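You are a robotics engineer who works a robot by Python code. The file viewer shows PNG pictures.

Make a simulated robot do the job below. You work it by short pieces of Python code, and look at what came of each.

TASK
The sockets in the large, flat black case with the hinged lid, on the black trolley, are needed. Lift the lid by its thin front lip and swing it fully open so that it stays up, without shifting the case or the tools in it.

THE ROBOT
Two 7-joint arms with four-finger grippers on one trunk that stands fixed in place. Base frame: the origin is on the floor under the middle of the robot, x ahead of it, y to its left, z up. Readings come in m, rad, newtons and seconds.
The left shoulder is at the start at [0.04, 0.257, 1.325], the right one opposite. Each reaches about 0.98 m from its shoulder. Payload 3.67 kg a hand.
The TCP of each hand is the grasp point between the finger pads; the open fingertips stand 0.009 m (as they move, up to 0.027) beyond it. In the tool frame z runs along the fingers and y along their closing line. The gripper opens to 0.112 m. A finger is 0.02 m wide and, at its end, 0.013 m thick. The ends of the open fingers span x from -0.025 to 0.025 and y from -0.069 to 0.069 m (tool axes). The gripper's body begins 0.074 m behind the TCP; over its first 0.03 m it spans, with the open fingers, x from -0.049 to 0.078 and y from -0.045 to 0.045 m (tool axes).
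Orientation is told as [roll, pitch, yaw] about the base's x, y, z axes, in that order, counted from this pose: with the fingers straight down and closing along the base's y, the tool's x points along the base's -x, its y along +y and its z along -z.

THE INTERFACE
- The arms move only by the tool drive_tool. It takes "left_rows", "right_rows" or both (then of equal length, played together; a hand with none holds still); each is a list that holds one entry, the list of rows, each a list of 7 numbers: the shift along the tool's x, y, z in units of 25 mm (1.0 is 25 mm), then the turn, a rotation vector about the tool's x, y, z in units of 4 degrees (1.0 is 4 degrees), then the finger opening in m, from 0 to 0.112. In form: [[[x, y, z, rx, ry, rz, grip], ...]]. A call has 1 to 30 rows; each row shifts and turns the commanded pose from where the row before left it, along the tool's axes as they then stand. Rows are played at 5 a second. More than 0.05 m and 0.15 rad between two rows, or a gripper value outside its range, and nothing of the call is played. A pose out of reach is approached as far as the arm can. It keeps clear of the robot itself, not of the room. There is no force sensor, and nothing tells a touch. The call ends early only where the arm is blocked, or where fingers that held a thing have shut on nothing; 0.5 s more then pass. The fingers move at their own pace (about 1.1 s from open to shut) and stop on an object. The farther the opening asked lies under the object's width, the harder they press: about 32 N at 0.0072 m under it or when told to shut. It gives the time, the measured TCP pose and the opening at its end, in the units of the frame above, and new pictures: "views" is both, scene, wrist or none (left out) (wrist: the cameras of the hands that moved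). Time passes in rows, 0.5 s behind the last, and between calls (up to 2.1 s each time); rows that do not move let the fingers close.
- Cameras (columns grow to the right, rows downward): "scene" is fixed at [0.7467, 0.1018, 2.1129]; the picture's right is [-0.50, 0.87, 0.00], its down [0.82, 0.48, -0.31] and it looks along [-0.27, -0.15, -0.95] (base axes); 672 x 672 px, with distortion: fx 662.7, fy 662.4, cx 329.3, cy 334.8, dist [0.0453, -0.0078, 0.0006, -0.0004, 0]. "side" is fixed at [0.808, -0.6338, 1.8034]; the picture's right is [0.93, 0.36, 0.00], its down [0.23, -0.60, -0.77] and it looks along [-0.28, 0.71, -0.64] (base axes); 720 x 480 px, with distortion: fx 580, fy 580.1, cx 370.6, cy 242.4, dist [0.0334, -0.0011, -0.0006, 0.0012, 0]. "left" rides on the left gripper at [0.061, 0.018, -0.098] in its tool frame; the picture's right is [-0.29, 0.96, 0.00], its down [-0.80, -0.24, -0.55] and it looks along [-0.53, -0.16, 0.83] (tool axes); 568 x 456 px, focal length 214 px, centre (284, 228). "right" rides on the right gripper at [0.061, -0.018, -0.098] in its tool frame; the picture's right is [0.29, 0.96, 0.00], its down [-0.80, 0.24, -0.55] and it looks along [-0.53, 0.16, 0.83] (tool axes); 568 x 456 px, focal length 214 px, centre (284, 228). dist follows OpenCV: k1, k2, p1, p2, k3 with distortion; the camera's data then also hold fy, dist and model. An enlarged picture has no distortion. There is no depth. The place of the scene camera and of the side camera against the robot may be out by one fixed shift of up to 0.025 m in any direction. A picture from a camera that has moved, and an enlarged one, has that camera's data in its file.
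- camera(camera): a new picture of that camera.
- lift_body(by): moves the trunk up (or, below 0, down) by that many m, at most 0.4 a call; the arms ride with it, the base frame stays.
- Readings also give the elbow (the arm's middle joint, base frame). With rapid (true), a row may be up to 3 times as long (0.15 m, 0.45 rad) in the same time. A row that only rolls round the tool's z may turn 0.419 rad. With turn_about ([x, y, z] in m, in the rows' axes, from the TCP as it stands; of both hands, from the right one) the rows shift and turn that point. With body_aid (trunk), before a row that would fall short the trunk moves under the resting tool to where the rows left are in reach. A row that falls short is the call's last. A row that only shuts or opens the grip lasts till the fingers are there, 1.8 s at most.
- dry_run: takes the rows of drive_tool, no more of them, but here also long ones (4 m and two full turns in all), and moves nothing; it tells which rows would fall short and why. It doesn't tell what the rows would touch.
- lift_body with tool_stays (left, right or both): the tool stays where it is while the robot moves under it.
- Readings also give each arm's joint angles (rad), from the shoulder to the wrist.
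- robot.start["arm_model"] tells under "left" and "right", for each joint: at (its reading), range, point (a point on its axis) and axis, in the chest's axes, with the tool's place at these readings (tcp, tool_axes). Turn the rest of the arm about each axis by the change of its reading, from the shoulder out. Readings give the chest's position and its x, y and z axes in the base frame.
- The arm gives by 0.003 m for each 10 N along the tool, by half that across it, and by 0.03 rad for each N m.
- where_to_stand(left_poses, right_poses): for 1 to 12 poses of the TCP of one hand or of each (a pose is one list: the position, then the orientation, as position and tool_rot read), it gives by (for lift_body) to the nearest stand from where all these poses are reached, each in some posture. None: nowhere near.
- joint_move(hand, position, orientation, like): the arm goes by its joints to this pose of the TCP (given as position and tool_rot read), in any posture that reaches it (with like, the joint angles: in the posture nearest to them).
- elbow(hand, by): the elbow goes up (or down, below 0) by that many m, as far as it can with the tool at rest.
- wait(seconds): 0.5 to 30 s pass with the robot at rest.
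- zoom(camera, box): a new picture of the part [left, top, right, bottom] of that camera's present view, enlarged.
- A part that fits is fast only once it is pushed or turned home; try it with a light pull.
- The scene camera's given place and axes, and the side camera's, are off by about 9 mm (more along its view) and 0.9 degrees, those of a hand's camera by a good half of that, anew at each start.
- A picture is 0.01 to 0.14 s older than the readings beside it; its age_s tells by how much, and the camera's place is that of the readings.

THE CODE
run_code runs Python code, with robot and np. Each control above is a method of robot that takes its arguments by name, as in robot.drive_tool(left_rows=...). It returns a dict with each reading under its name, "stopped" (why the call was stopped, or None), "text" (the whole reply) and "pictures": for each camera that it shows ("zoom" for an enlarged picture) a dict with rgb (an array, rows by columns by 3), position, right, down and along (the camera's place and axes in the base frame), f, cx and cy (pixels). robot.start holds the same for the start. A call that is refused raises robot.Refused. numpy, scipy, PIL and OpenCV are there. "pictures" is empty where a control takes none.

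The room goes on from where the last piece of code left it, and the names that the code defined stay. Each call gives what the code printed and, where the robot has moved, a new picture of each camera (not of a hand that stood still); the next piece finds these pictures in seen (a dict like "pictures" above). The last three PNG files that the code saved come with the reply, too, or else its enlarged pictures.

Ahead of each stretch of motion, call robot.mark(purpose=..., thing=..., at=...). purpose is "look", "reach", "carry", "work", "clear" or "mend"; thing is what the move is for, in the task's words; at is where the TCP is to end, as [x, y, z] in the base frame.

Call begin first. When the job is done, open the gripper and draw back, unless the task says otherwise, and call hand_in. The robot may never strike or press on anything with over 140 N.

Request:
begin()

```text
The code runs in /workdir/runs/start0.
time_s: 0.0
left_position: [0.3331, 0.1128, 1.466]
left_tool_rot: [-0.002, 0.001, 0.002]
left_finger_gap: 0.1119
left_joint angles: [2.185, 0.707, -1.253, 1.918, -0.819, 2.009, -1.674]
left_elbow: [0.2694, 0.4615, 1.501]
right_position: [0.3598, -0.2374, 1.524]
right_tool_rot: [-0.001, 0.001, 0.0]
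right_finger_gap: 0.1122
right_joint angles: [-0.03, 2.398, 0.796, 1.77, -0.548, 1.881, -2.391]
right_elbow: [0.0684, -0.4759, 1.5988]
trunk travel left (down, up): [-0.445, 0.069]
chest position: [0.0046, -0.0014, 1.3237]
chest axes: [[1.0, 0.0002, -0.0032], [-0.0002, 1.0, 0.0004], [0.0032, -0.0004, 1.0]]
at 0 s; pictures: scene, right, left, side
```

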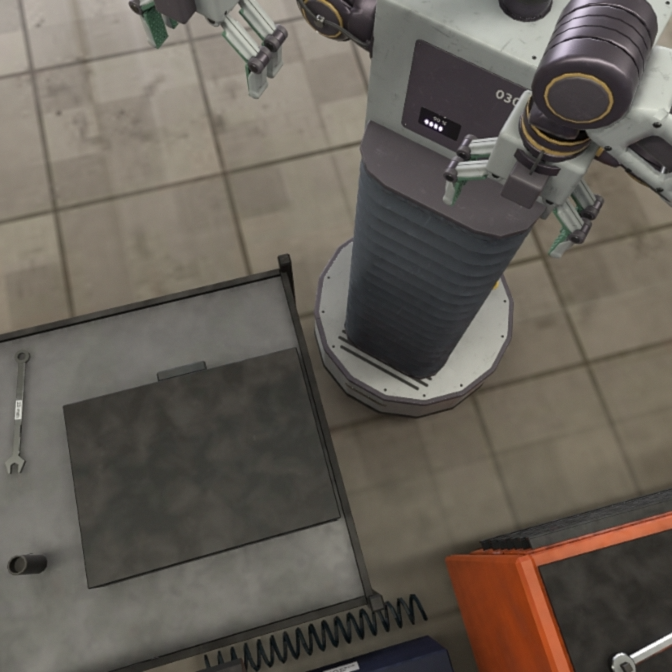

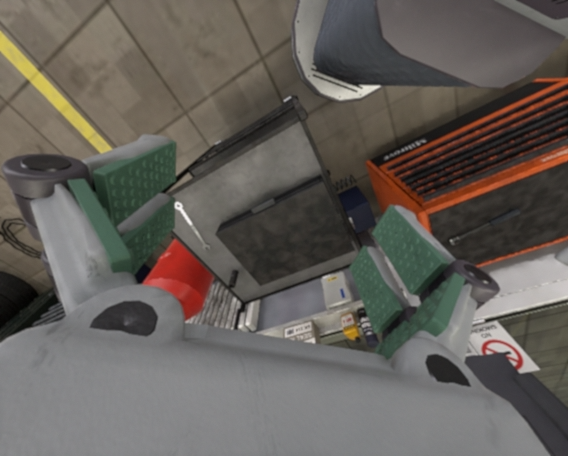

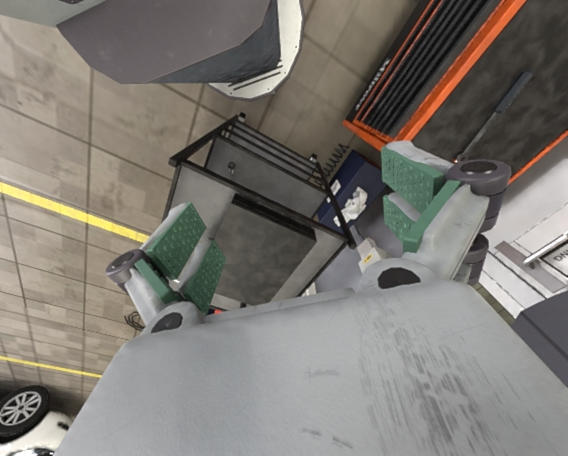

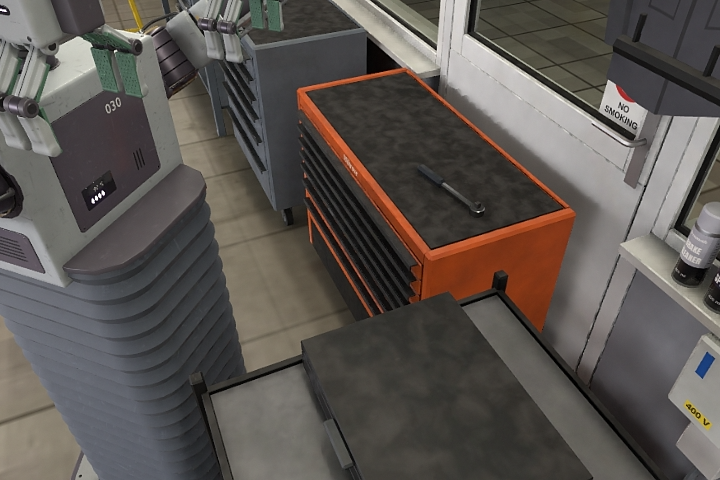

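```python
import json
from PIL import Image
S=robot.start
print(S.keys())
print(S['text'])
for k,p in S['pictures'].items():
    print(k,{a:(b if a!='rgb' else b.shape) for a,b in p.items()})
print(S['arm_model'])
z1=robot.zoom(camera='scene',box=[120,320,260,420])
z2=robot.zoom(camera='side',box=[270,320,430,480])
z3=robot.zoom(camera='right',box=[200,160,360,300])
for i,z in enumerate([z1,z2,z3]):
    p=z['pictures']['zoom']
    print({a:(b if a!='rgb' else b.shape) for a,b in p.items()})
```

```text
dict_keys(['stopped', 'text', 'time_s', 'left_position', 'left_tool_rot', 'left_finger_gap', 'left_joint angles', 'left_elbow', 'right_position', 'right_tool_rot', 'right_finger_gap', 'right_joint angles', 'right_elbow', 'trunk travel left (down, up)', 'chest position', 'chest axes', 'pictures', 'arm_model'])
time_s: 0.0
left_position: [0.3331, 0.1128, 1.466]
left_tool_rot: [-0.002, 0.001, 0.002]
left_finger_gap: 0.1119
left_joint angles: [2.185, 0.707, -1.253, 1.918, -0.819, 2.009, -1.674]
left_elbow: [0.2694, 0.4615, 1.501]
right_position: [0.3598, -0.2374, 1.524]
right_tool_rot: [-0.001, 0.001, 0.0]
right_finger_gap: 0.1122
right_joint angles: [-0.03, 2.398, 0.796, 1.77, -0.548, 1.881, -2.391]
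right_elbow: [0.0684, -0.4759, 1.5988]
trunk travel left (down, up): [-0.445, 0.069]
chest position: [0.0046, -0.0014, 1.3237]
chest axes: [[1.0, 0.0002, -0.0032], [-0.0002, 1.0, 0.0004], [0.0032, -0.0004, 1.0]]
scene {'position': array([0.7467, 0.1018, 2.1129]), 'right': array([-0.501 ,  0.8654,  0.    ]), 'down': array([ 0.823 ,  0.4764, -0.3094]), 'along': array([-0.2678, -0.155 , -0.9509]), 'f': 662.7, 'cx': 329.3, 'cy': 334.8, 'fy': 662.4, 'dist': array([ 0.0453, -0.0078,  0.0006, -0.0004,  0.    ]), 'model': 'radial', 'age_s': 0.032, 'rgb': (672, 672, 3)}
right {'position': array([ 0.2989, -0.2538,  1.6214]), 'right': array([-0.2899,  0.957 ,  0.0014]), 'down': array([0.7975, 0.2408, 0.5532]), 'along': array([ 0.5291,  0.1615, -0.833 ]), 'f': 214.2, 'cx': 284.0, 'cy': 228.0, 'age_s': 0.043, 'rgb': (456, 568, 3)}
left {'position': array([0.2719, 0.1322, 1.5638]), 'right': array([ 0.2859,  0.9582, -0.0028]), 'down': array([ 0.7984, -0.2366,  0.5538]), 'along': array([ 0.5299, -0.1605, -0.8327]), 'f': 214.2, 'cx': 284.0, 'cy': 228.0, 'age_s': 0.029, 'rgb': (456, 568, 3)}
side {'position': array([ 0.808 , -0.6338,  1.8034]), 'right': array([0.9321, 0.3621, 0.    ]), 'down': array([ 0.2326, -0.5988, -0.7664]), 'along': array([-0.2775,  0.7144, -0.6424]), 'f': 580.0, 'cx': 370.6, 'cy': 242.4, 'fy': 580.1, 'dist': array([ 0.0334, -0.0011, -0.0006,  0.0012,  0.    ]), 'model': 'radial', 'age_s': 0.03, 'rgb': (480, 720, 3)}
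{'left': {'at': [2.18533, 0.70703, -1.25245, 1.91742, -0.81804, 2.00922, -1.67377], 'range': [[-1.15192, 2.96706], [-0.40143, 2.56563], [-2.56563, 2.56563], [0.03491, 2.51327], [-2.86234, 2.86234], [-2.00713, 2.00713], [-3.00197, 3.00197]], 'point': [[0.0358, 0.1816, 0.001], [0.0358, 0.257, 0.0009], [0.1012, 0.3255, 0.0473], [0.264, 0.462, 0.1755], [0.2982, 0.3589, 0.2501], [0.3232, 0.1144, 0.3661], [0.3235, 0.1143, 0.3111]], 'axis': [[0.0, -1.0, 0.0004], [-0.5792, 0.0003, 0.8152], [-0.6198, -0.6497, -0.4401], [0.7159, -0.2382, -0.6564], [-0.092, 0.8996, -0.4268], [0.9945, 0.1042, 0.0052], [-0.0054, 0.002, 1.0]], 'slides': [False, False, False, False, False, False, False], 'tcp': [0.3244, 0.114, 0.1446], 'tool_axes': [[-1.0, -0.0014, -0.0054], [-0.0014, 1.0, -0.002], [0.0054, -0.002, -1.0]]}, 'right': {'at': [-0.03002, 2.39861, 0.79517, 1.77011, -0.54838, 1.88059, -2.39093], 'range': [[-1.15192, 2.96706], [-0.40143, 2.56563], [-2.56563, 2.56563], [0.03491, 2.51327], [-2.86234, 2.86234], [-2.00713, 2.00713], [-3.00197, 3.00197]], 'point': [[0.0358, -0.1806, 0.0011], [0.0358, -0.2561, 0.0011], [0.0379, -0.3274, 0.0788], [0.0658, -0.4767, 0.275], [0.1598, -0.4118, 0.3408], [0.3486, -0.2353, 0.4247], [0.3489, -0.2353, 0.3697]], 'axis': [[0.0, -1.0, 0.0004], [-0.9996, 0.0, 0.0268], [0.0198, -0.6762, 0.7364], [-0.701, 0.5158, 0.4925], [0.6949, 0.6494, 0.3089], [-0.6819, 0.7314, -0.0039], [0.0057, 0.0, -1.0]], 'slides': [False, False, False, False, False, False, False], 'tcp': [0.3499, -0.2353, 0.2032], 'tool_axes': [[-1.0, 0.0003, -0.0057], [0.0003, 1.0, 0.0], [0.0057, 0.0, -1.0]]}}
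{'position': array([0.7467, 0.1018, 2.1129]), 'right': array([-0.501 ,  0.8654,  0.    ]), 'down': array([ 0.823 ,  0.4764, -0.3094]), 'along': array([-0.2678, -0.155 , -0.9509]), 'f': 3201.2, 'cx': 1006.1, 'cy': 166.1, 'age_s': 0.032, 'rgb': (672, 672, 3)}
{'position': array([ 0.808 , -0.6338,  1.8034]), 'right': array([0.9321, 0.3621, 0.    ]), 'down': array([ 0.2326, -0.5988, -0.7664]), 'along': array([-0.2775,  0.7144, -0.6424]), 'f': 1759.5, 'cx': 422.4, 'cy': -235.2, 'age_s': 0.03, 'rgb': (482, 720, 3)}
{'position': array([ 0.2989, -0.2538,  1.6214]), 'right': array([-0.2899,  0.957 ,  0.0014]), 'down': array([0.7975, 0.2408, 0.5532]), 'along': array([ 0.5291,  0.1615, -0.833 ]), 'f': 697.8, 'cx': 297.0, 'cy': 221.5, 'age_s': 0.043, 'rgb': (456, 568, 3)}
at 0 s; pictures: 002_zoom.png, 003_zoom.png, 004_zoom.png
```

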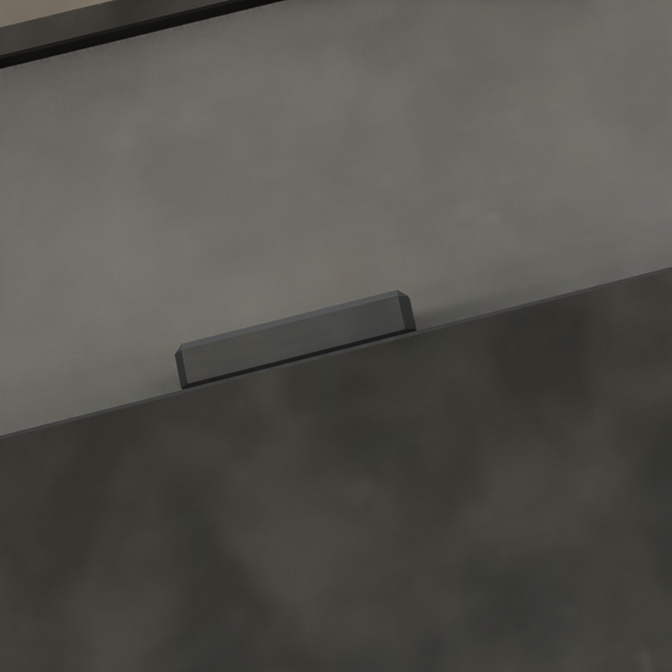

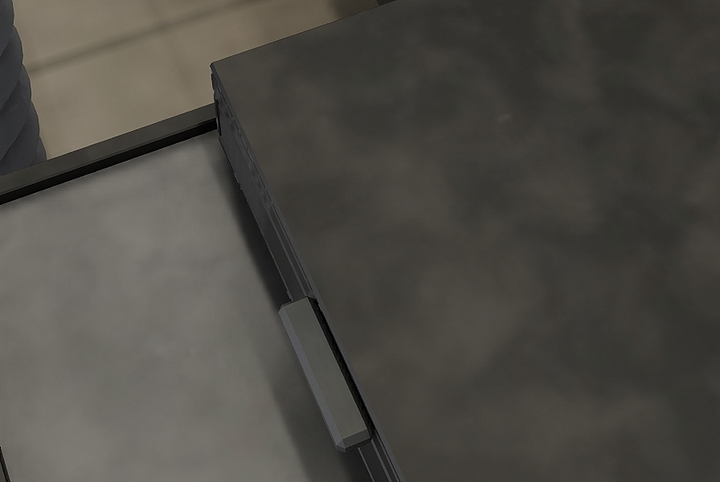

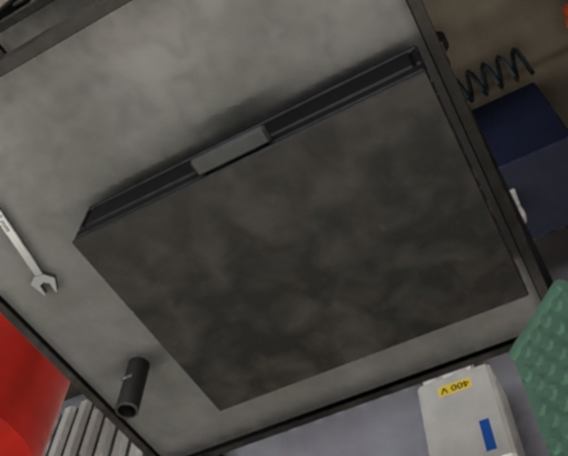

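```python
import cv2
from scipy.spatial.transform import Rotation as Rot
def ray(p,u,v):
    if 'dist' in p and p.get('dist') is not None:
        K=np.array([[p['f'],0,p['cx']],[0,p.get('fy',p['f']),p['cy']],[0,0,1]])
        x,y=cv2.undistortPoints(np.array([[[u,v]]],float),K,np.array(p['dist']))[0,0]
    else:
        x,y=(u-p['cx'])/p['f'],(v-p['cy'])/p['f']
    d=np.array(p['right'])*x+np.array(p['down'])*y+np.array(p['along'])
    return np.array(p['position']),d/np.linalg.norm(d)
def proj(p,X):
    X=np.atleast_2d(X)-np.array(p['position'])
    c=np.stack([X@p['right'],X@p['down'],X@p['along']],1)
    K=np.array([[p['f'],0,p['cx']],[0,p.get('fy',p['f']),p['cy']],[0,0,1]])
    d=np.array(p['dist']) if p.get('dist') is not None else np.zeros(5)
    return cv2.projectPoints(c,np.zeros(3),np.zeros(3),K,d)[0][:,0]
def tri(rays):
    A=np.zeros((3,3));b=np.zeros(3)
    for o,d in rays:
        M=np.eye(3)-np.outer(d,d);A+=M;b+=M@o
    X=np.linalg.solve(A,b)
    return X,[round(float(np.linalg.norm(np.cross(X-o,d))),4) for o,d in rays]
def onz(r,z):
    o,d=r;return o+d*(z-o[2])/d[2]
def gam(rgb,g=0.55):
    return (255*(rgb/255.)**g).astype(np.uint8)
def zoom(cam,box,name,g=0.6):
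    p=robot.zoom(camera=cam,box=box)['pictures']['zoom']
    Image.fromarray(gam(p['rgb'],g)).save(name+'.png')
    return p
Z1,Z2,Z3=[z['pictures']['zoom'] for z in (z1,z2,z3)]
Za=zoom('scene',[30,270,390,630],'a')
Zb=zoom('side',[180,200,660,480],'b')
Zc=zoom('left',[170,150,370,320],'c')
```

```text
at 0 s; pictures: a.png, b.png, c.png
```

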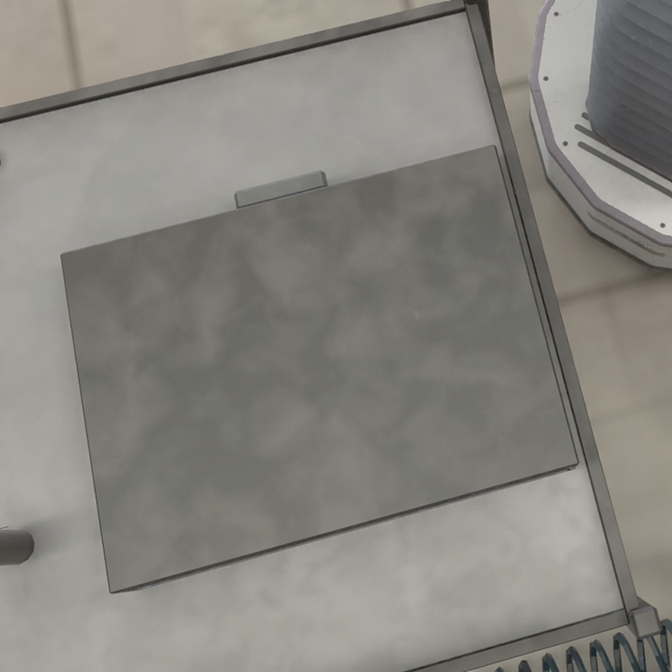

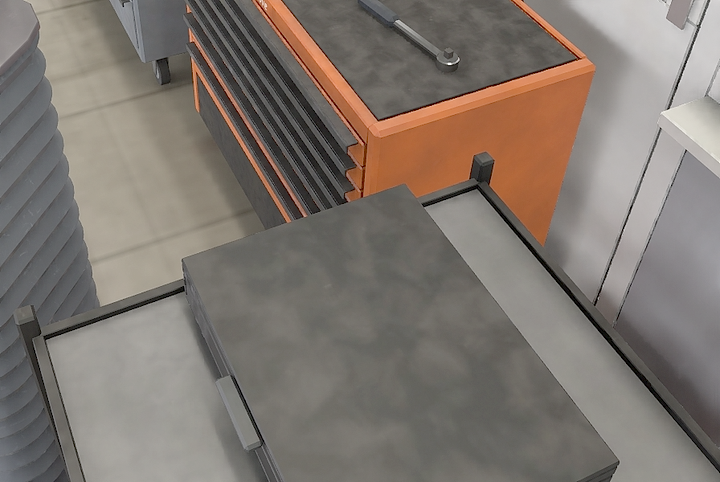

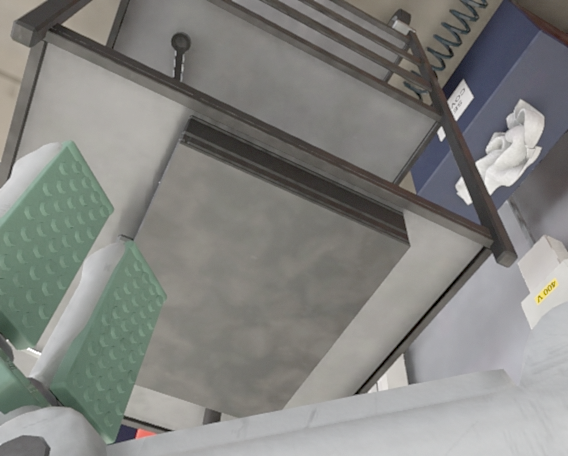

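```python
obs={
'FL':[(Za,496,146),(Zb,182,259),(Z3,424,68),(Zc,180,141)],
'BL':[(Za,577.5,463.5),(Zb,404.5,184),(Z3,527,294),(Zc,410,246)],
'FR':[(Za,61.5,255),(Z3,74,242)],
'BR':[(Za,109.5,592.5),(Zb,619,462),(Z3,220,409)],
'lipL':[(Z1,399,292),(Z2,281,306),(Z3,264,126)],
'lipR':[(Z1,181,345),(Z2,337,444),(Z3,192,160)],
'postF':[(S['pictures']['scene'],284.5,260),(Zb,24,314),(Zc,24,32)],
'postB':[(Za,645,620),(Zb,484,158),(Zc,506,258)],
}
P={}
for k,o in obs.items():
    rs=[ray(*a) for a in o]
    X,e=tri(rs);P[k]=X
    print(k,X.round(4),e, tri(rs[:2])[0].round(4))
for a,b in [('FL','BL'),('FR','BR'),('FL','FR'),('BL','BR'),('lipL','lipR')]:
    d=P[a]-P[b];print(a,b,np.linalg.norm(d).round(4),np.degrees(np.arctan2(d[1],d[0])).round(2))
```

```text
FL [ 0.4814 -0.0897  1.0562] [0.0222, 0.0109, 0.0054, 0.0125] [ 0.4927 -0.1036  1.0838]
BL [0.6775 0.1066 1.0588] [0.0239, 0.0109, 0.0054, 0.0108] [0.6851 0.0897 1.0862]
FR [ 0.7623 -0.3659  1.0482] [0.0171, 0.0171] [ 0.7623 -0.3659  1.0482]
BR [ 0.9474 -0.1638  1.065 ] [0.0228, 0.0092, 0.0153] [ 0.9479 -0.1725  1.089 ]
lipL [ 0.5777 -0.2133  1.0625] [0.0202, 0.0064, 0.0156] [ 0.5872 -0.2219  1.0828]
lipR [ 0.6306 -0.2672  1.06  ] [0.02, 0.0071, 0.0151] [ 0.6385 -0.2747  1.0817]
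postF [ 0.3471 -0.1992  1.0265] [0.0199, 0.0134, 0.0159] [ 0.3607 -0.2096  1.0572]
postB [0.7549 0.2123 1.0307] [0.0226, 0.0134, 0.0138] [0.7602 0.1946 1.0618]
FL BL 0.2774 -134.97
FR BR 0.2745 -132.47
FL FR 0.394 135.48
BL BR 0.382 134.95
lipL lipR 0.0755 134.52
at 0 s; pictures: none, as the robot has not moved
```

```python
Zd=zoom('scene',[430,90,620,280],'a',0.8)
Ze=zoom('scene',[120,0,300,120],'b',0.8)
Zf=zoom('side',[0,0,300,170],'c',0.8)
```

```text
at 0 s; pictures: a.png, b.png, c.png
```

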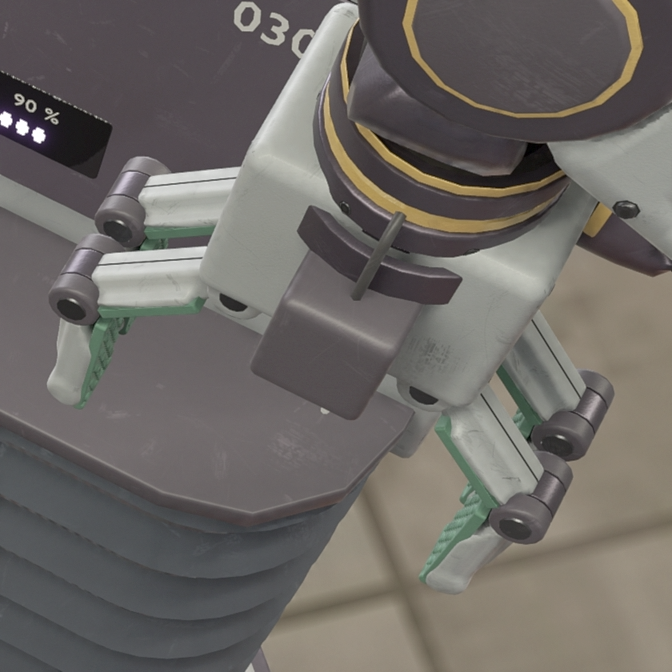

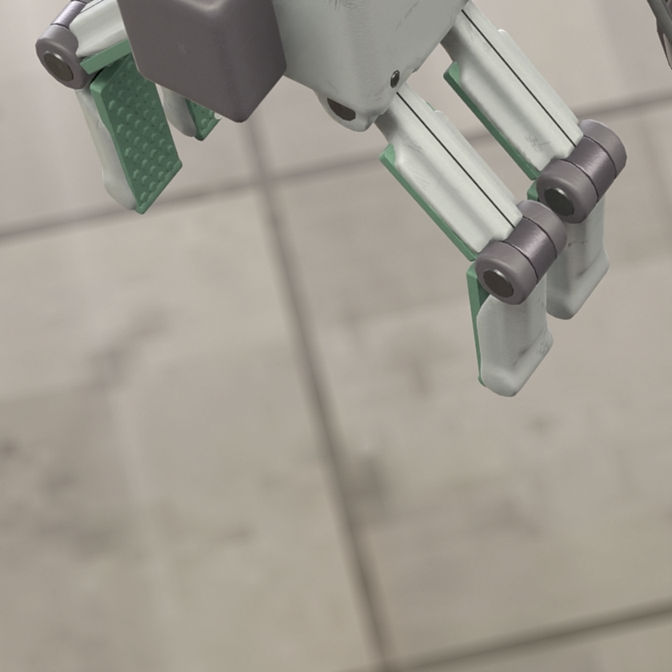

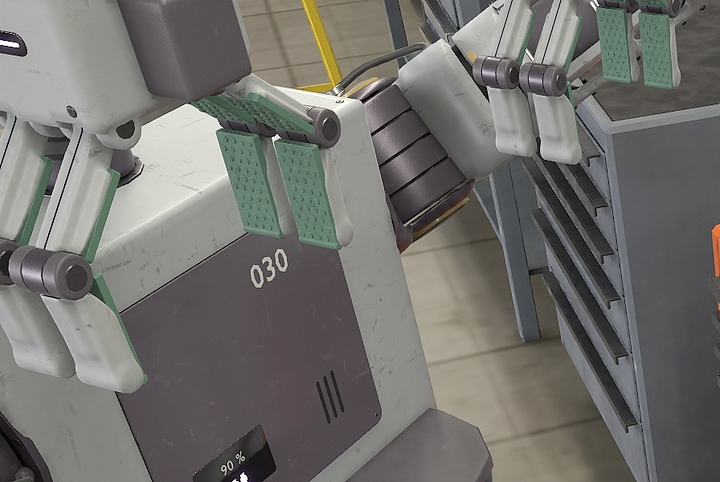

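```python
Zg=zoom('left',[225,180,325,260],'a',0.5)
Zh=zoom('right',[240,160,335,236],'b',0.5)
Zi=zoom('side',[530,400,650,480],'c',0.5)
```

```text
at 0 s; pictures: a.png, b.png, c.png
```

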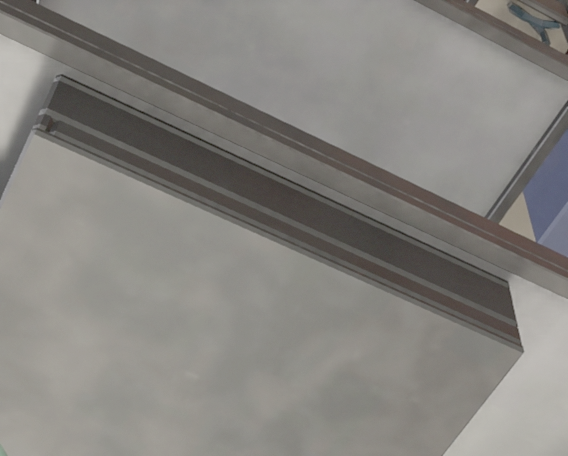

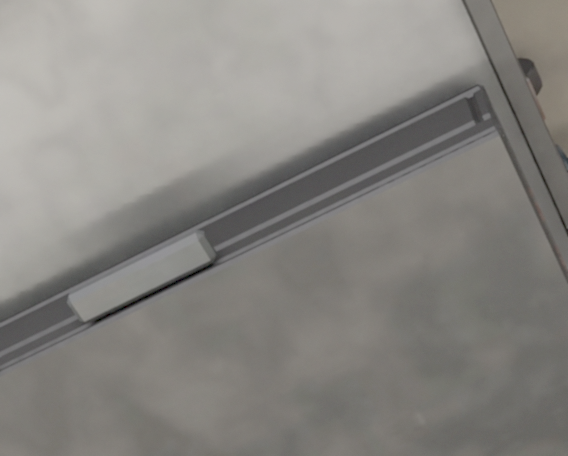

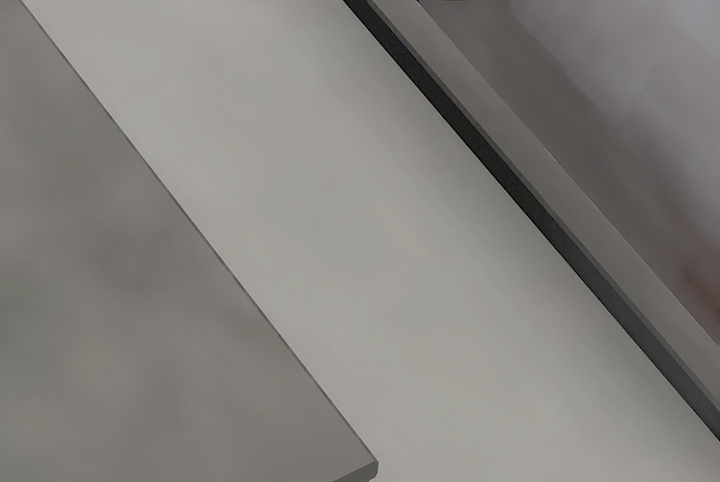

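```python
Zj=zoom('right',[60,120,260,280],'a',0.8)
Zk=zoom('right',[320,180,520,340],'b',0.8)
Zl=zoom('right',[200,60,440,252],'c',0.6)
```

```text
at 0 s; pictures: a.png, b.png, c.png
```

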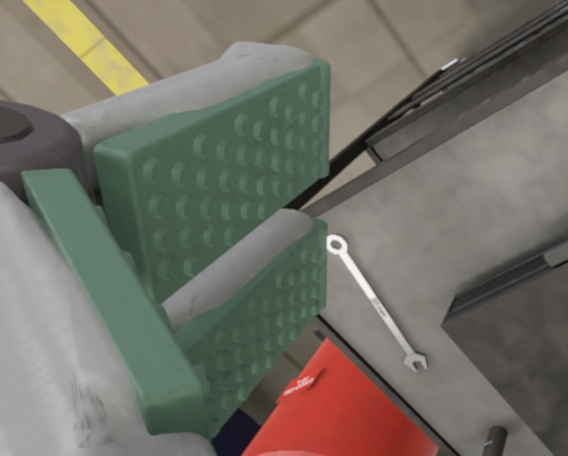

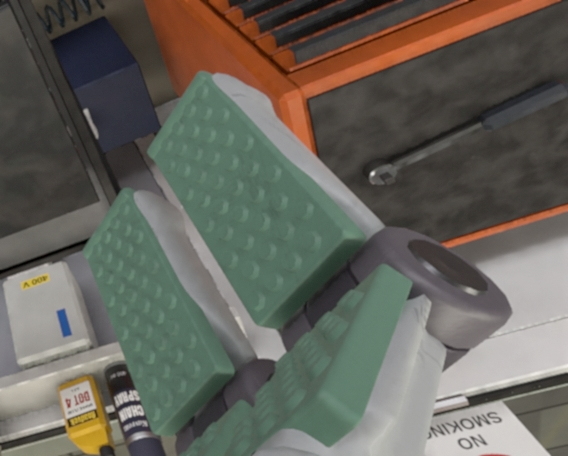

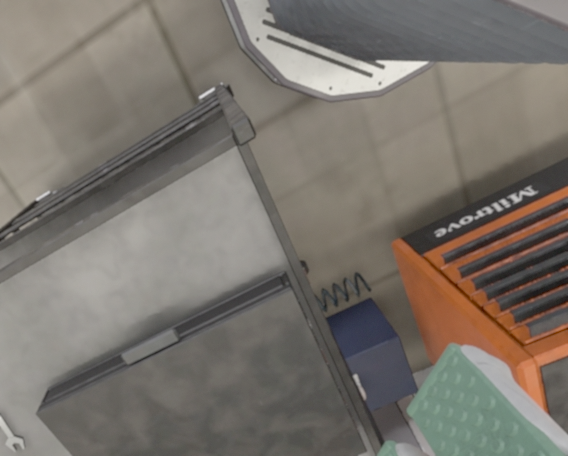

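```python
from scipy.optimize import least_squares
sc=S['pictures']['scene'];sd=S['pictures']['side'];rc=S['pictures']['right'];lc=S['pictures']['left']
for n,L in dict(scene=[sc,Z1,Za,Zd,Ze],side=[sd,Z2,Zb,Zf,Zi],right=[rc,Z3,Zh,Zj,Zk,Zl],left=[lc,Zc,Zg]).items():
    for p in L:p['cam']=n
RT=np.array(S['right_position']);LT=np.array(S['left_position'])
def tip(T,x,y):return T+np.array([x,y*0.056,-0.009])
known=[(Zf,245,232,tip(RT,-.025,1)),(Zf,281,238,tip(RT,-.005,1)),(Zf,299,242,tip(RT,.005,1)),(Zf,338,248,tip(RT,.025,1)),
(Zf,603,79,tip(LT,-.025,1)),(Zf,672,88,tip(LT,.025,1)),(Zf,146,382,tip(RT,.025,-1)),
(Ze,141,213,tip(RT,.025,-1)),(Ze,182,165,tip(RT,.005,-1)),(Ze,480,381,tip(RT,.025,1)),(Zd,82,408,tip(LT,.025,-1)),(Zd,420,578,tip(LT,.025,1)),
(Zj,329,62,tip(RT,-.025,-1)),(Zj,329,173,tip(RT,-.005,-1)),(Zj,326,221,tip(RT,.005,-1)),(Zj,325,306,tip(RT,.025,-1)),
(Zk,199,71,tip(RT,-.025,1)),(Zk,148,152,tip(RT,-.005,1)),(Zk,123,189,tip(RT,.005,1)),(Zk,83,252,tip(RT,.025,1))]
free={'postF':obs['postF']+[(Zl,244,131)],'postB':obs['postB'],
'wring':[(sc,23,356),(Zj,337,244)],
'matc':[(sc,538,566),(Zb,379,120),(Zk,307,98)],
'ratchet':[(sc,621,663),(Zb,449,52),(Zk,380,178)],
}
def cpt(g,a,b,z):
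    # a: depth from the front face toward the hinge, b: along the width (left +)
    n=np.array([np.cos(g[3]),np.sin(g[3]),0]);w=np.array([-n[1],n[0],0])
    return np.array([g[0],g[1],g[2]+z])+a*n+b*w
def model(g):
    W,D,H,ld,lw,lz=g[4:10]
    return dict(FL=cpt(g,0,W/2,0),FR=cpt(g,0,-W/2,0),BL=cpt(g,D,W/2,0),BR=cpt(g,D,-W/2,0),
      lipL=cpt(g,-ld,lw/2,lz),lipR=cpt(g,-ld,-lw/2,lz),FLb=cpt(g,0,W/2,-H),BLb=cpt(g,D,W/2,-H),FRb=cpt(g,0,-W/2,-H))
mobs={k:list(obs[k]) for k in ['FL','FR','BL','BR','lipL','lipR']}
mobs['FL']+=[(Z2,211,64),(Zg,33,132),(Zh,498,135)]
mobs['BL']+=[(Zg,523,350)];mobs['BR']+=[(Zi,377,460)]
mobs['FLb']=[(Zg,57,75),(Zh,482,86)];mobs['FRb']=[(Z3,90,207)]
cams=['scene','side','right','left']
def corr(p,c):
    q=dict(p);M=np.stack([p['right'],p['down'],p['along']],1)
    d=c[cams.index(p['cam'])*6:][:6]
    q['position']=p['position']+M@d[:3]+(c[24:27] if p['cam'] in('scene','side') else 0)
    M2=M@Rot.from_rotvec(d[3:]).as_matrix()
    q['right'],q['down'],q['along']=M2.T
    return q
f0=dict(scene=662,side=580,right=214,left=214)
def err(p,u,v,X,c,s=0.5):
    return (proj(corr(p,c),X)[0]-[u,v])*f0[p['cam']]/p['f']/s
def res(x):
    c=x[:27];g=x[27:37];F=x[37:].reshape(-1,3);r=[]
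    for i,n in enumerate(cams):
        k=1 if i<2 else .55
        r+=[c[i*6:i*6+3]/(np.array([.006,.006,.01])*k),c[i*6+3:i*6+6]/(.011*k)]
    r.append(c[24:27]/.013)
    for p,u,v,X in known:r.append(err(p,u,v,X,c,1.5))
    m=model(g)
    for k,o in mobs.items():
        for p,u,v in o:r.append(err(p,u,v,m[k],c))
    for X,(k,o) in zip(F,free.items()):
        for p,u,v in o:r.append(err(p,u,v,X,c,1.0))
    return np.concatenate(r)
x0=np.concatenate([np.zeros(27),[.62,-.228,1.06,np.pi/4,.39,.275,.06,.018,.076,-.004],np.concatenate([tri([ray(*a) for a in o])[0] for o in free.values()])])
sol=least_squares(res,x0,loss='soft_l1',x_scale=0.01)
sig=np.sqrt(np.diag(np.linalg.inv(sol.jac.T@sol.jac)))
np.set_printoptions(precision=4,suppress=True,linewidth=150)
print(sol.cost,len(sol.fun));print(sol.x[:24].reshape(4,6),sol.x[24:27]);print(sol.x[27:37],np.degrees(sol.x[30]));print(sig[27:37]);print(sol.x[37:].reshape(-1,3));print(sol.fun.round(1))
C=sol.x[:27];G=sol.x[27:37]
```

```text
19.004810684160624 151
[[ 0.0007  0.0001  0.011   0.0092  0.0139 -0.0037]
 [ 0.0014 -0.0016  0.001  -0.0107  0.0033  0.007 ]
 [ 0.0015  0.0001  0.0026 -0.0006 -0.0035 -0.0007]
 [-0.0016  0.0017 -0.0088 -0.0042 -0.0024  0.001 ]] [-0.001   0.0127 -0.009 ]
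[ 0.6134 -0.2174  1.055   0.7849  0.3765  0.2767  0.0621  0.0184  0.0752 -0.0061] 44.9692249493106
[0.002  0.0016 0.0031 0.003  0.0019 0.0014 0.0025 0.0007 0.001  0.0013]
[[ 0.3437 -0.1902  1.0259]
 [ 0.7523  0.2175  1.0271]
 [ 0.7112 -0.4871  0.9978]
 [ 0.5572  0.4576  0.8349]
 [ 0.6317  0.623   0.8777]]
[ 0.1  0.   1.1  0.8  1.3 -0.3  0.2 -0.3  0.1 -1.   0.3  0.6  0.4  0.   0.5 -0.1 -0.6 -0.1 -0.5  0.5 -1.6 -0.7 -0.4  0.2 -0.1  1.  -0.7 -0.7 -0.3
 -0.4  0.  -0.2 -0.1 -0.5  0.3  0.3 -0.2  0.3  0.1  0.2 -0.9  0.1 -0.1 -0.1 -0.2 -0.8 -0.2  0.3  0.3 -0.3  0.1  0.5 -0.1 -0.1  0.3  0.4  0.4  0.2
  0.3 -0.  -0.3 -0.4 -0.1 -0.  -0.3 -0.3 -0.1 -1.4  0.2  0.6 -0.   1.4  1.5 -0.7  0.4  0.9 -0.   0.1 -0.7  0.8 -1.6 -0.  -0.8 -0.8 -0.4  0.5 -0.1
  0.4 -0.2  0.4 -0.3  0.2 -0.2 -0.1  0.3  0.8  0.  -0.1 -0.7 -0.2  0.5 -0.5  1.3  0.4 -0.2 -1.1  1.3 -1.5  0.  -0.4  0.5  0.9 -0.7 -0.4  0.5  0.5
 -0.1 -0.2 -0.6 -1.   0.4  0.1 -0.1  0.4  0.1 -0.4  0.2  0.3 -0.3  0.1  0.1 -0.4  0.3  0.2  0.7 -0.1 -0.1  0.3 -0.1 -0.1  0.3 -0.4 -0.1 -0.  -0.
 -0.2  0.3 -0.7  0.4  1.1  0.5]
at 0 s; pictures: none, as the robot has not moved
```

```python
Zm=zoom('side',[305,405,385,480],'a',0.5);Zm['cam']='side'
Zn=zoom('scene',[290,470,390,570],'b',0.5);Zn['cam']='scene'
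Zo=zoom('scene',[0,500,140,640],'c',0.5);Zo['cam']='scene'
```

```text
at 0 s; pictures: a.png, b.png, c.png
```

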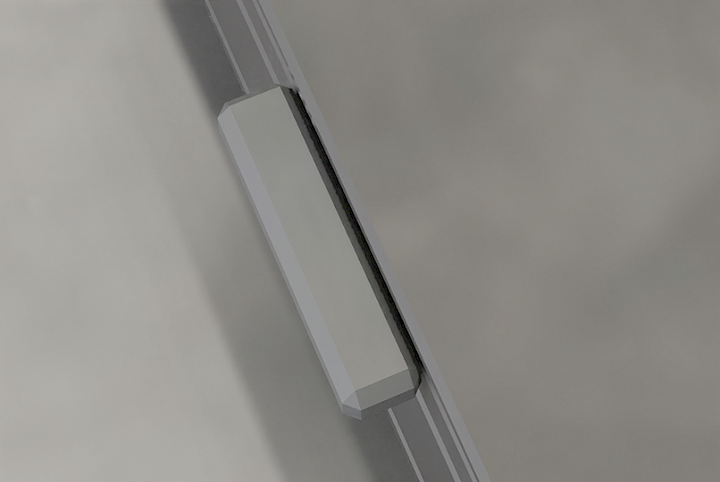

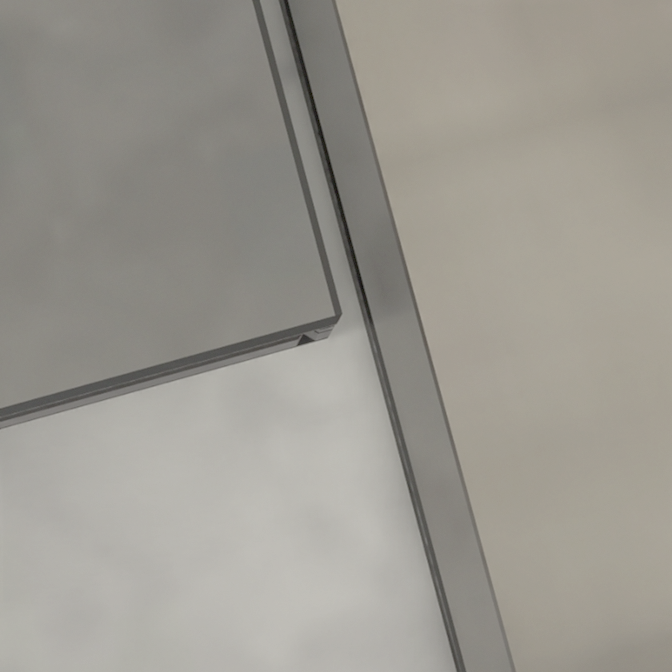

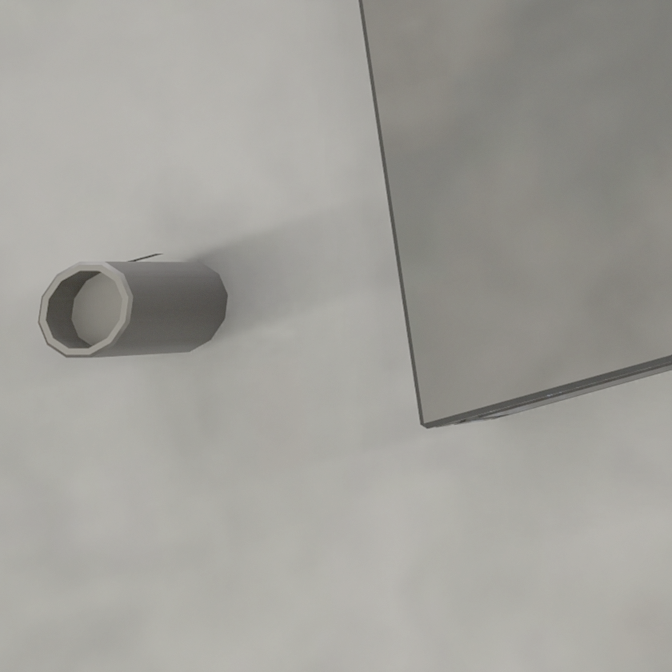

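```python
from scipy.spatial.transform import Slerp
R0=np.diag([-1.,1,-1])
def rpy2R(r):return Rot.from_euler('xyz',r).as_matrix()@R0
def R2rpy(R):return Rot.from_matrix(R@R0).as_euler('xyz')
def axes(g):
    n=np.array([np.cos(g[3]),np.sin(g[3]),0]);return n,np.array([-n[1],n[0],0]),np.array([0,0,1.])
def toolR(pd):
    n,w,up=axes(G);p=np.radians(pd);z=n*np.cos(p)-up*np.sin(p)
    return np.stack([np.cross(w,z),w,z],1)
def mkrows(cur,poses,grips):
    p,R=cur;rows=[]
    if np.isscalar(grips):grips=[grips]*len(poses)
    for (q,Q),g in zip(poses,grips):
        rows.append([float(v) for v in [*(R.T@(q-p)/.025),*(np.degrees(Rot.from_matrix(R.T@Q).as_rotvec())/4),g]]);p,R=q,Q
    return [rows]
HA,HZ=0.278,-0.021
def lidpt(th,a,z,b=0):
    t=np.radians(th);r=HA-a;h=z-HZ
    return cpt(G,HA-r*np.cos(t)+h*np.sin(t),b,HZ+r*np.sin(t)+h*np.cos(t))
PIV=np.array([.015,0,.017]);LA,LZ=-.015,-.009
def pose(th,pd):
    R=toolR(pd);return lidpt(th,LA,LZ)-R@PIV,R
cur=(np.array(S['right_position']),rpy2R(S['right_tool_rot']))
gp,gR=pose(0,28);pre=gp-0.05*gR[:,2]
N=20;sl=Slerp([0,1],Rot.from_matrix([cur[1],gR]))
c1=pre-0.09*gR[:,2]+np.array([0,0,.03])
path=[]
for i in range(1,N+1):
    s=(1-np.cos(np.pi*i/N))/2
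    path.append(((1-s)**2*cur[0]+2*s*(1-s)*c1+s*s*pre,sl(min(1,s*1.05)).as_matrix()))
grips=list(np.linspace(.112,.096,5)[1:].repeat(5))
rows=mkrows(cur,path,grips)
print(np.linalg.norm(np.array(rows[0])[:,:3],axis=1)*.025,pre,gp)
print(robot.dry_run(right_rows=rows)['text'])
full=path[1::2]+[pose(t,p) for t,p in [(0,28),(10,28),(20,29),(30,29),(40,30),(50,30),(60,31),(70,31),(80,32),(90,32),(95,32),(100,32),(105,31),(110,28),(115,23),(120,18)]]
print(robot.dry_run(right_rows=mkrows(cur,full,.09))['text'])
```

```text
[0.0049 0.0145 0.0232 0.0308 0.0367 0.0409 0.0431 0.0435 0.0422 0.0395 0.0357 0.0313 0.0265 0.0219 0.0175 0.0135 0.01   0.0069 0.004  0.0013] [ 0.5659 -0.2648  1.0907] [ 0.5972 -0.2336  1.0672]
right hand would fall short: row 13, 14, 15, 16, 17 (row 13: joint 7 at its end (1 is at the shoulder); short by 0.008 m and 0.035 rad; another posture of the arm reaches the last pose; with body_aid the robot looks for a place from which the rows are in reach)
right hand would fall short: row 7, 8, 9, 10, 11, 12, 13, 14, 15, 16, 17, 18, 19, 20, 21, 22, 23, 24, 25, 26 (row 7: joint 7 at its end (1 is at the shoulder); short by 0.03 m and 0.122 rad; another posture of the arm reaches the last pose; with body_aid the robot looks for a place from which the rows are in reach)
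at 0 s; pictures: scene, side
```

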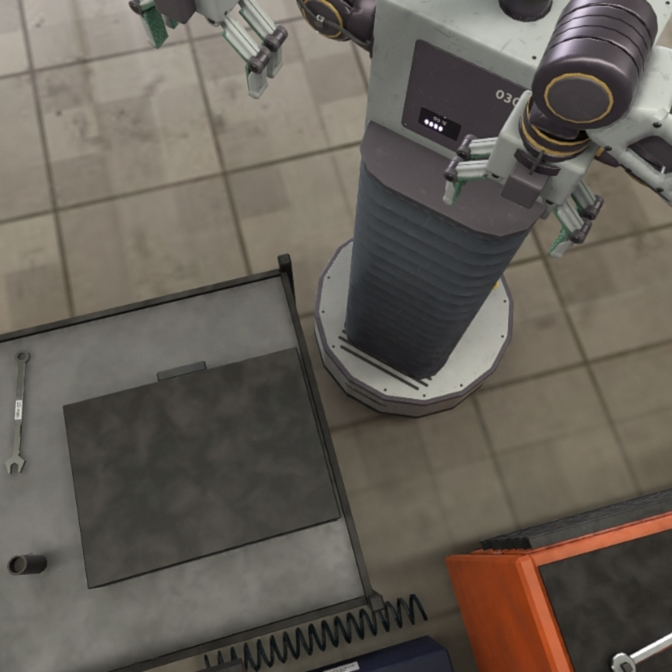

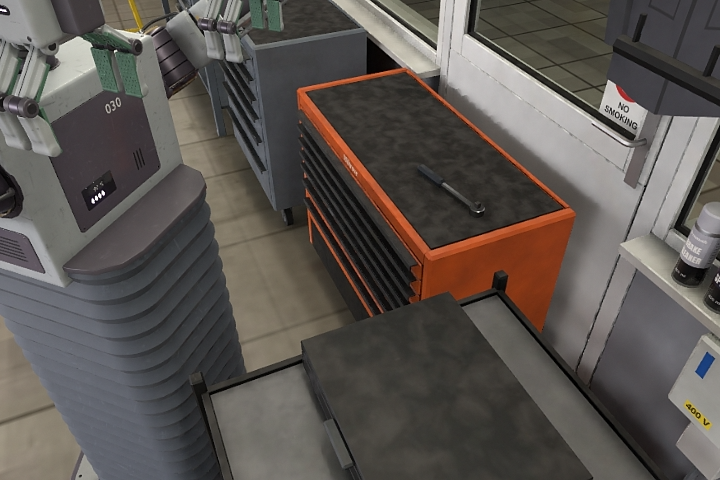

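```python
AM=S['arm_model']['right'];CH=np.array(S['chest position']);CA=np.array(S['chest axes']).T
def fk(q):
    R=np.eye(3);t=np.zeros(3);pts=[]
    for i in range(7):
        p=np.array(AM['point'][i]);a=np.array(AM['axis'][i]);a/=np.linalg.norm(a)
        pts.append(CH+CA@(R@p+t))
        Q=Rot.from_rotvec(a*(q[i]-AM['at'][i])).as_matrix()
        t=t+R@(p-Q@p);R=R@Q
    return CH+CA@(R@np.array(AM['tcp'])+t),CA@R@np.array(AM['tool_axes']).T,np.array(pts)
def ikstep(q,p,R):
    f=lambda x:np.concatenate([fk(x)[0]-p,.3*Rot.from_matrix(fk(x)[1].T@R).as_rotvec(),.002*(x-q)])
    s=least_squares(f,q);return s.x,np.linalg.norm(s.fun[:6])
q=np.array(S['right_joint angles'])
for p,R in full:
    q,e=ikstep(q,p,R);print(q.round(2),round(e,4),fk(q)[2][3].round(2))
FL=np.diag([-1.,-1,1])
def pose2(th,pd):
    p,R=pose(th,pd);return p,R@FL
def approach(pre,pd,N=22,roll=-135):
    gR=toolR(pd);c1=pre-0.09*gR[:,2]+np.array([0,0,.03]);out=[]
    sl=Slerp([0,1],Rot.from_matrix([cur[1],gR@FL]))
    v=np.minimum(1,np.minimum(np.arange(1,N+1)/2.5,np.arange(N,0,-1)/4));u=np.cumsum(v)/v.sum()
    for i in range(1,N+1):
        s=(1-np.cos(np.pi*i/N))/2;s=.6*s+.4*u[i-1]**1.3
        out.append(((1-s)**2*cur[0]+2*s*(1-s)*c1+s*s*pre,sl(min(1,u[i-1])).as_matrix()))
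    return out
path2=approach(pre,28)
rows=mkrows(cur,path2,.1);print(np.linalg.norm(np.array(rows[0])[:,:3],axis=1)*.025,np.radians(np.linalg.norm(np.array(rows[0])[:,3:6],axis=1)*4))
print(robot.dry_run(right_rows=rows)['text'])
full2=path2[1::2]+[pose2(t,p) for t,p in [(0,28),(10,28),(20,29),(30,29),(40,30),(50,30),(60,31),(70,31),(80,32),(90,32),(95,32),(100,32),(105,31),(110,28),(115,23),(120,18)]]
print(robot.dry_run(right_rows=mkrows(cur,full2,.09))['text'])
q=np.array(S['right_joint angles'])
for p,R in full2:
    q,e=ikstep(q,p,R);print(q.round(2),round(e,4),fk(q)[2][3].round(2),fk(q)[2][5].round(2),p.round(2))
```

```text
[-0.04  2.37  0.78  1.81 -0.59  1.83 -2.41] 0.0 [ 0.07 -0.49  1.59]
[-0.05  2.26  0.74  1.94 -0.7   1.69 -2.45] 0.0 [ 0.08 -0.51  1.56]
[-0.07  2.1   0.67  2.1  -0.89  1.51 -2.51] 0.0 [ 0.08 -0.55  1.52]
[-0.11  1.9   0.55  2.23 -1.16  1.31 -2.59] 0.0 [ 0.08 -0.59  1.45]
[-0.19  1.68  0.43  2.29 -1.44  1.12 -2.73] 0.0 [ 0.08 -0.61  1.37]
[-0.29  1.53  0.34  2.28 -1.62  0.88 -2.94] 0.0 [ 0.07 -0.61  1.31]
[-0.36  1.55  0.22  2.22 -1.58  0.57 -3.18] 0.0 [ 0.07 -0.61  1.31]
[-0.64  1.67  0.33  2.15 -1.26  0.26 -3.58] 0.0001 [ 0.09 -0.61  1.34]
[-0.91  1.7   0.55  2.1  -0.95  0.19 -3.94] 0.0001 [ 0.11 -0.6   1.34]
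[-0.95  1.72  0.58  2.09 -0.92  0.17 -3.97] 0.0 [ 0.11 -0.6   1.34]
[-1.24  1.87  0.81  2.01 -0.83  0.07 -4.01] 0.0 [ 0.17 -0.59  1.34]
[-0.94  1.91  0.6   2.04 -0.85  0.1  -3.88] 0.0 [ 0.17 -0.58  1.38]
[-0.75  2.01  0.51  2.04 -0.83  0.13 -3.76] 0.0 [ 0.17 -0.57  1.42]
[-0.69  2.09  0.53  2.01 -0.78  0.17 -3.69] 0.0 [ 0.18 -0.55  1.45]
[-0.67  2.2   0.59  1.94 -0.73  0.22 -3.63] 0.0 [ 0.2  -0.53  1.48]
[-0.7   2.3   0.67  1.84 -0.68  0.26 -3.59] 0.0 [ 0.22 -0.51  1.5 ]
[-0.75  2.42  0.74  1.7  -0.63  0.31 -3.56] 0.0 [ 0.25 -0.47  1.51]
[-0.82  2.54  0.81  1.55 -0.59  0.35 -3.55] 0.0 [ 0.28 -0.44  1.52]
[-0.9   2.67  0.87  1.36 -0.56  0.42 -3.55] 0.0 [ 0.31 -0.4   1.51]
[-0.99  2.8   0.92  1.16 -0.53  0.47 -3.58] 0.0 [ 0.34 -0.35  1.49]
[-1.05  2.87  0.95  1.04 -0.52  0.51 -3.59] 0.0 [ 0.35 -0.33  1.48]
[-1.11  2.95  0.97  0.9  -0.51  0.54 -3.62] 0.0 [ 0.36 -0.3   1.47]
[-1.17  3.02  1.01  0.76 -0.5   0.57 -3.66] 0.0 [ 0.37 -0.27  1.44]
[-1.25  3.08  1.06  0.65 -0.48  0.55 -3.73] 0.0 [ 0.38 -0.25  1.42]
[-1.34  3.12  1.14  0.55 -0.45  0.49 -3.84] 0.0 [ 0.39 -0.24  1.39]
[-1.44  3.2   1.26  0.39 -0.4   0.47 -4.02] 0.0 [ 0.39 -0.21  1.36]
[0.0044 0.0135 0.0214 0.0265 0.0304 0.0333 0.0351 0.036  0.0359 0.0349 0.0332 0.031  0.0283 0.0254 0.0223 0.0193 0.0165 0.0139 0.0115 0.008  0.0049
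 0.0021] [0.0502 0.1005 0.1256 0.1256 0.1256 0.1256 0.1256 0.1256 0.1256 0.1256 0.1256 0.1256 0.1256 0.1256 0.1256 0.1256 0.1256 0.1256 0.1256 0.0942 0.0628
 0.0314]
every row is in reach
right hand would fall short: row 21, 22, 23, 24, 25, 26, 27 (row 21: joint 1, 2 at its end (1 is at the shoulder); short by 0.048 m and 0.0 rad; another posture of the arm reaches the last pose; with body_aid the robot looks for a place from which the rows are in reach)
[-0.04  2.37  0.74  1.78 -0.52  1.83 -2.29] 0.0 [ 0.07 -0.49  1.59] [ 0.37 -0.26  1.73] [ 0.37 -0.24  1.51]
[-0.04  2.28  0.64  1.85 -0.5   1.7  -2.12] 0.0 [ 0.08 -0.51  1.57] [ 0.4  -0.3   1.68] [ 0.38 -0.25  1.46]
[-0.05  2.18  0.52  1.93 -0.53  1.55 -1.98] 0.0 [ 0.08 -0.54  1.54] [ 0.42 -0.34  1.61] [ 0.41 -0.26  1.41]
[-0.07  2.08  0.39  1.98 -0.57  1.37 -1.86] 0.0 [ 0.08 -0.56  1.5 ] [ 0.44 -0.38  1.54] [ 0.44 -0.27  1.34]
[-0.12  1.99  0.26  2.01 -0.61  1.19 -1.75] 0.0 [ 0.09 -0.58  1.47] [ 0.45 -0.41  1.46] [ 0.47 -0.28  1.28]
[-0.19  1.92  0.18  2.01 -0.62  0.99 -1.67] 0.0 [ 0.1  -0.59  1.44] [ 0.46 -0.43  1.39] [ 0.49 -0.29  1.22]
[-0.3   1.88  0.15  2.01 -0.59  0.79 -1.59] 0.0 [ 0.1  -0.59  1.42] [ 0.46 -0.44  1.32] [ 0.52 -0.29  1.17]
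[-0.42  1.85  0.16  2.02 -0.53  0.59 -1.52] 0.0 [ 0.11 -0.59  1.41] [ 0.46 -0.44  1.27] [ 0.54 -0.28  1.14]
[-0.55  1.83  0.2   2.04 -0.44  0.38 -1.45] 0.0 [ 0.12 -0.6   1.39] [ 0.45 -0.43  1.23] [ 0.55 -0.28  1.11]
[-0.66  1.82  0.26  2.08 -0.35  0.2  -1.39] 0.0 [ 0.12 -0.6   1.38] [ 0.43 -0.41  1.2 ] [ 0.56 -0.27  1.1 ]
[-0.72  1.81  0.31  2.09 -0.31  0.11 -1.37] 0.0 [ 0.13 -0.6   1.37] [ 0.43 -0.4   1.19] [ 0.57 -0.26  1.09]
[-1.14  1.9   0.7   2.01 -0.26  0.05 -1.41] 0.0 [ 0.17 -0.58  1.36] [ 0.46 -0.37  1.17] [ 0.6  -0.23  1.07]
[-0.85  1.97  0.49  2.04 -0.23  0.07 -1.32] 0.0 [ 0.17 -0.58  1.4 ] [ 0.46 -0.37  1.22] [ 0.6  -0.23  1.12]
[-0.67  2.08  0.39  2.04 -0.17  0.09 -1.22] 0.0 [ 0.18 -0.56  1.45] [ 0.48 -0.35  1.27] [ 0.61 -0.22  1.17]
[-0.6   2.19  0.4   2.01 -0.12  0.13 -1.15] 0.0 [ 0.19 -0.54  1.48] [ 0.49 -0.34  1.32] [ 0.63 -0.2   1.21]
[-0.57  2.32  0.43  1.94 -0.06  0.17 -1.06] 0.0 [ 0.2  -0.51  1.52] [ 0.52 -0.31  1.36] [ 0.65 -0.18  1.25]
[-0.59  2.43  0.49  1.84 -0.02  0.21 -1.01] 0.0 [ 0.22 -0.48  1.54] [ 0.54 -0.29  1.4 ] [ 0.68 -0.15  1.29]
[-0.62  2.56  0.53  1.7   0.02  0.26 -0.94] 0.0 [ 0.24 -0.44  1.55] [ 0.57 -0.26  1.43] [ 0.71 -0.12  1.32]
[-0.68  2.68  0.57  1.55  0.05  0.31 -0.9 ] 0.0 [ 0.26 -0.4   1.56] [ 0.61 -0.22  1.45] [ 0.74 -0.09  1.34]
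[-0.75  2.81  0.59  1.36  0.08  0.38 -0.85] 0.0 [ 0.29 -0.35  1.55] [ 0.65 -0.19  1.46] [ 0.78 -0.05  1.35]
[-0.85  2.94  0.61  1.16  0.09  0.44 -0.81] 0.0 [ 0.32 -0.31  1.53] [ 0.68 -0.15  1.47] [ 0.81 -0.02  1.35]
[-0.91  3.    0.62  1.04  0.1   0.47 -0.8 ] 0.0 [ 0.33 -0.29  1.52] [ 0.7  -0.13  1.46] [0.83 0.   1.35]
[-0.98  3.07  0.62  0.9   0.1   0.51 -0.78] 0.0 [ 0.35 -0.26  1.5 ] [ 0.72 -0.11  1.46] [0.85 0.02 1.34]
[-1.06  3.13  0.63  0.76  0.1   0.54 -0.78] 0.0 [ 0.36 -0.24  1.47] [ 0.73 -0.1   1.45] [0.87 0.04 1.34]
[-1.15  3.17  0.67  0.65  0.12  0.52 -0.82] 0.0 [ 0.37 -0.23  1.45] [ 0.74 -0.09  1.43] [0.88 0.05 1.33]
[-1.24  3.19  0.75  0.55  0.14  0.47 -0.92] 0.0 [ 0.38 -0.22  1.41] [ 0.75 -0.08  1.4 ] [0.9  0.07 1.31]
[-1.37  3.25  0.84  0.39  0.18  0.46 -1.05] 0.0 [ 0.38 -0.2   1.37] [ 0.76 -0.07  1.37] [0.91 0.08 1.3 ]
at 0 s; pictures: scene, side
```

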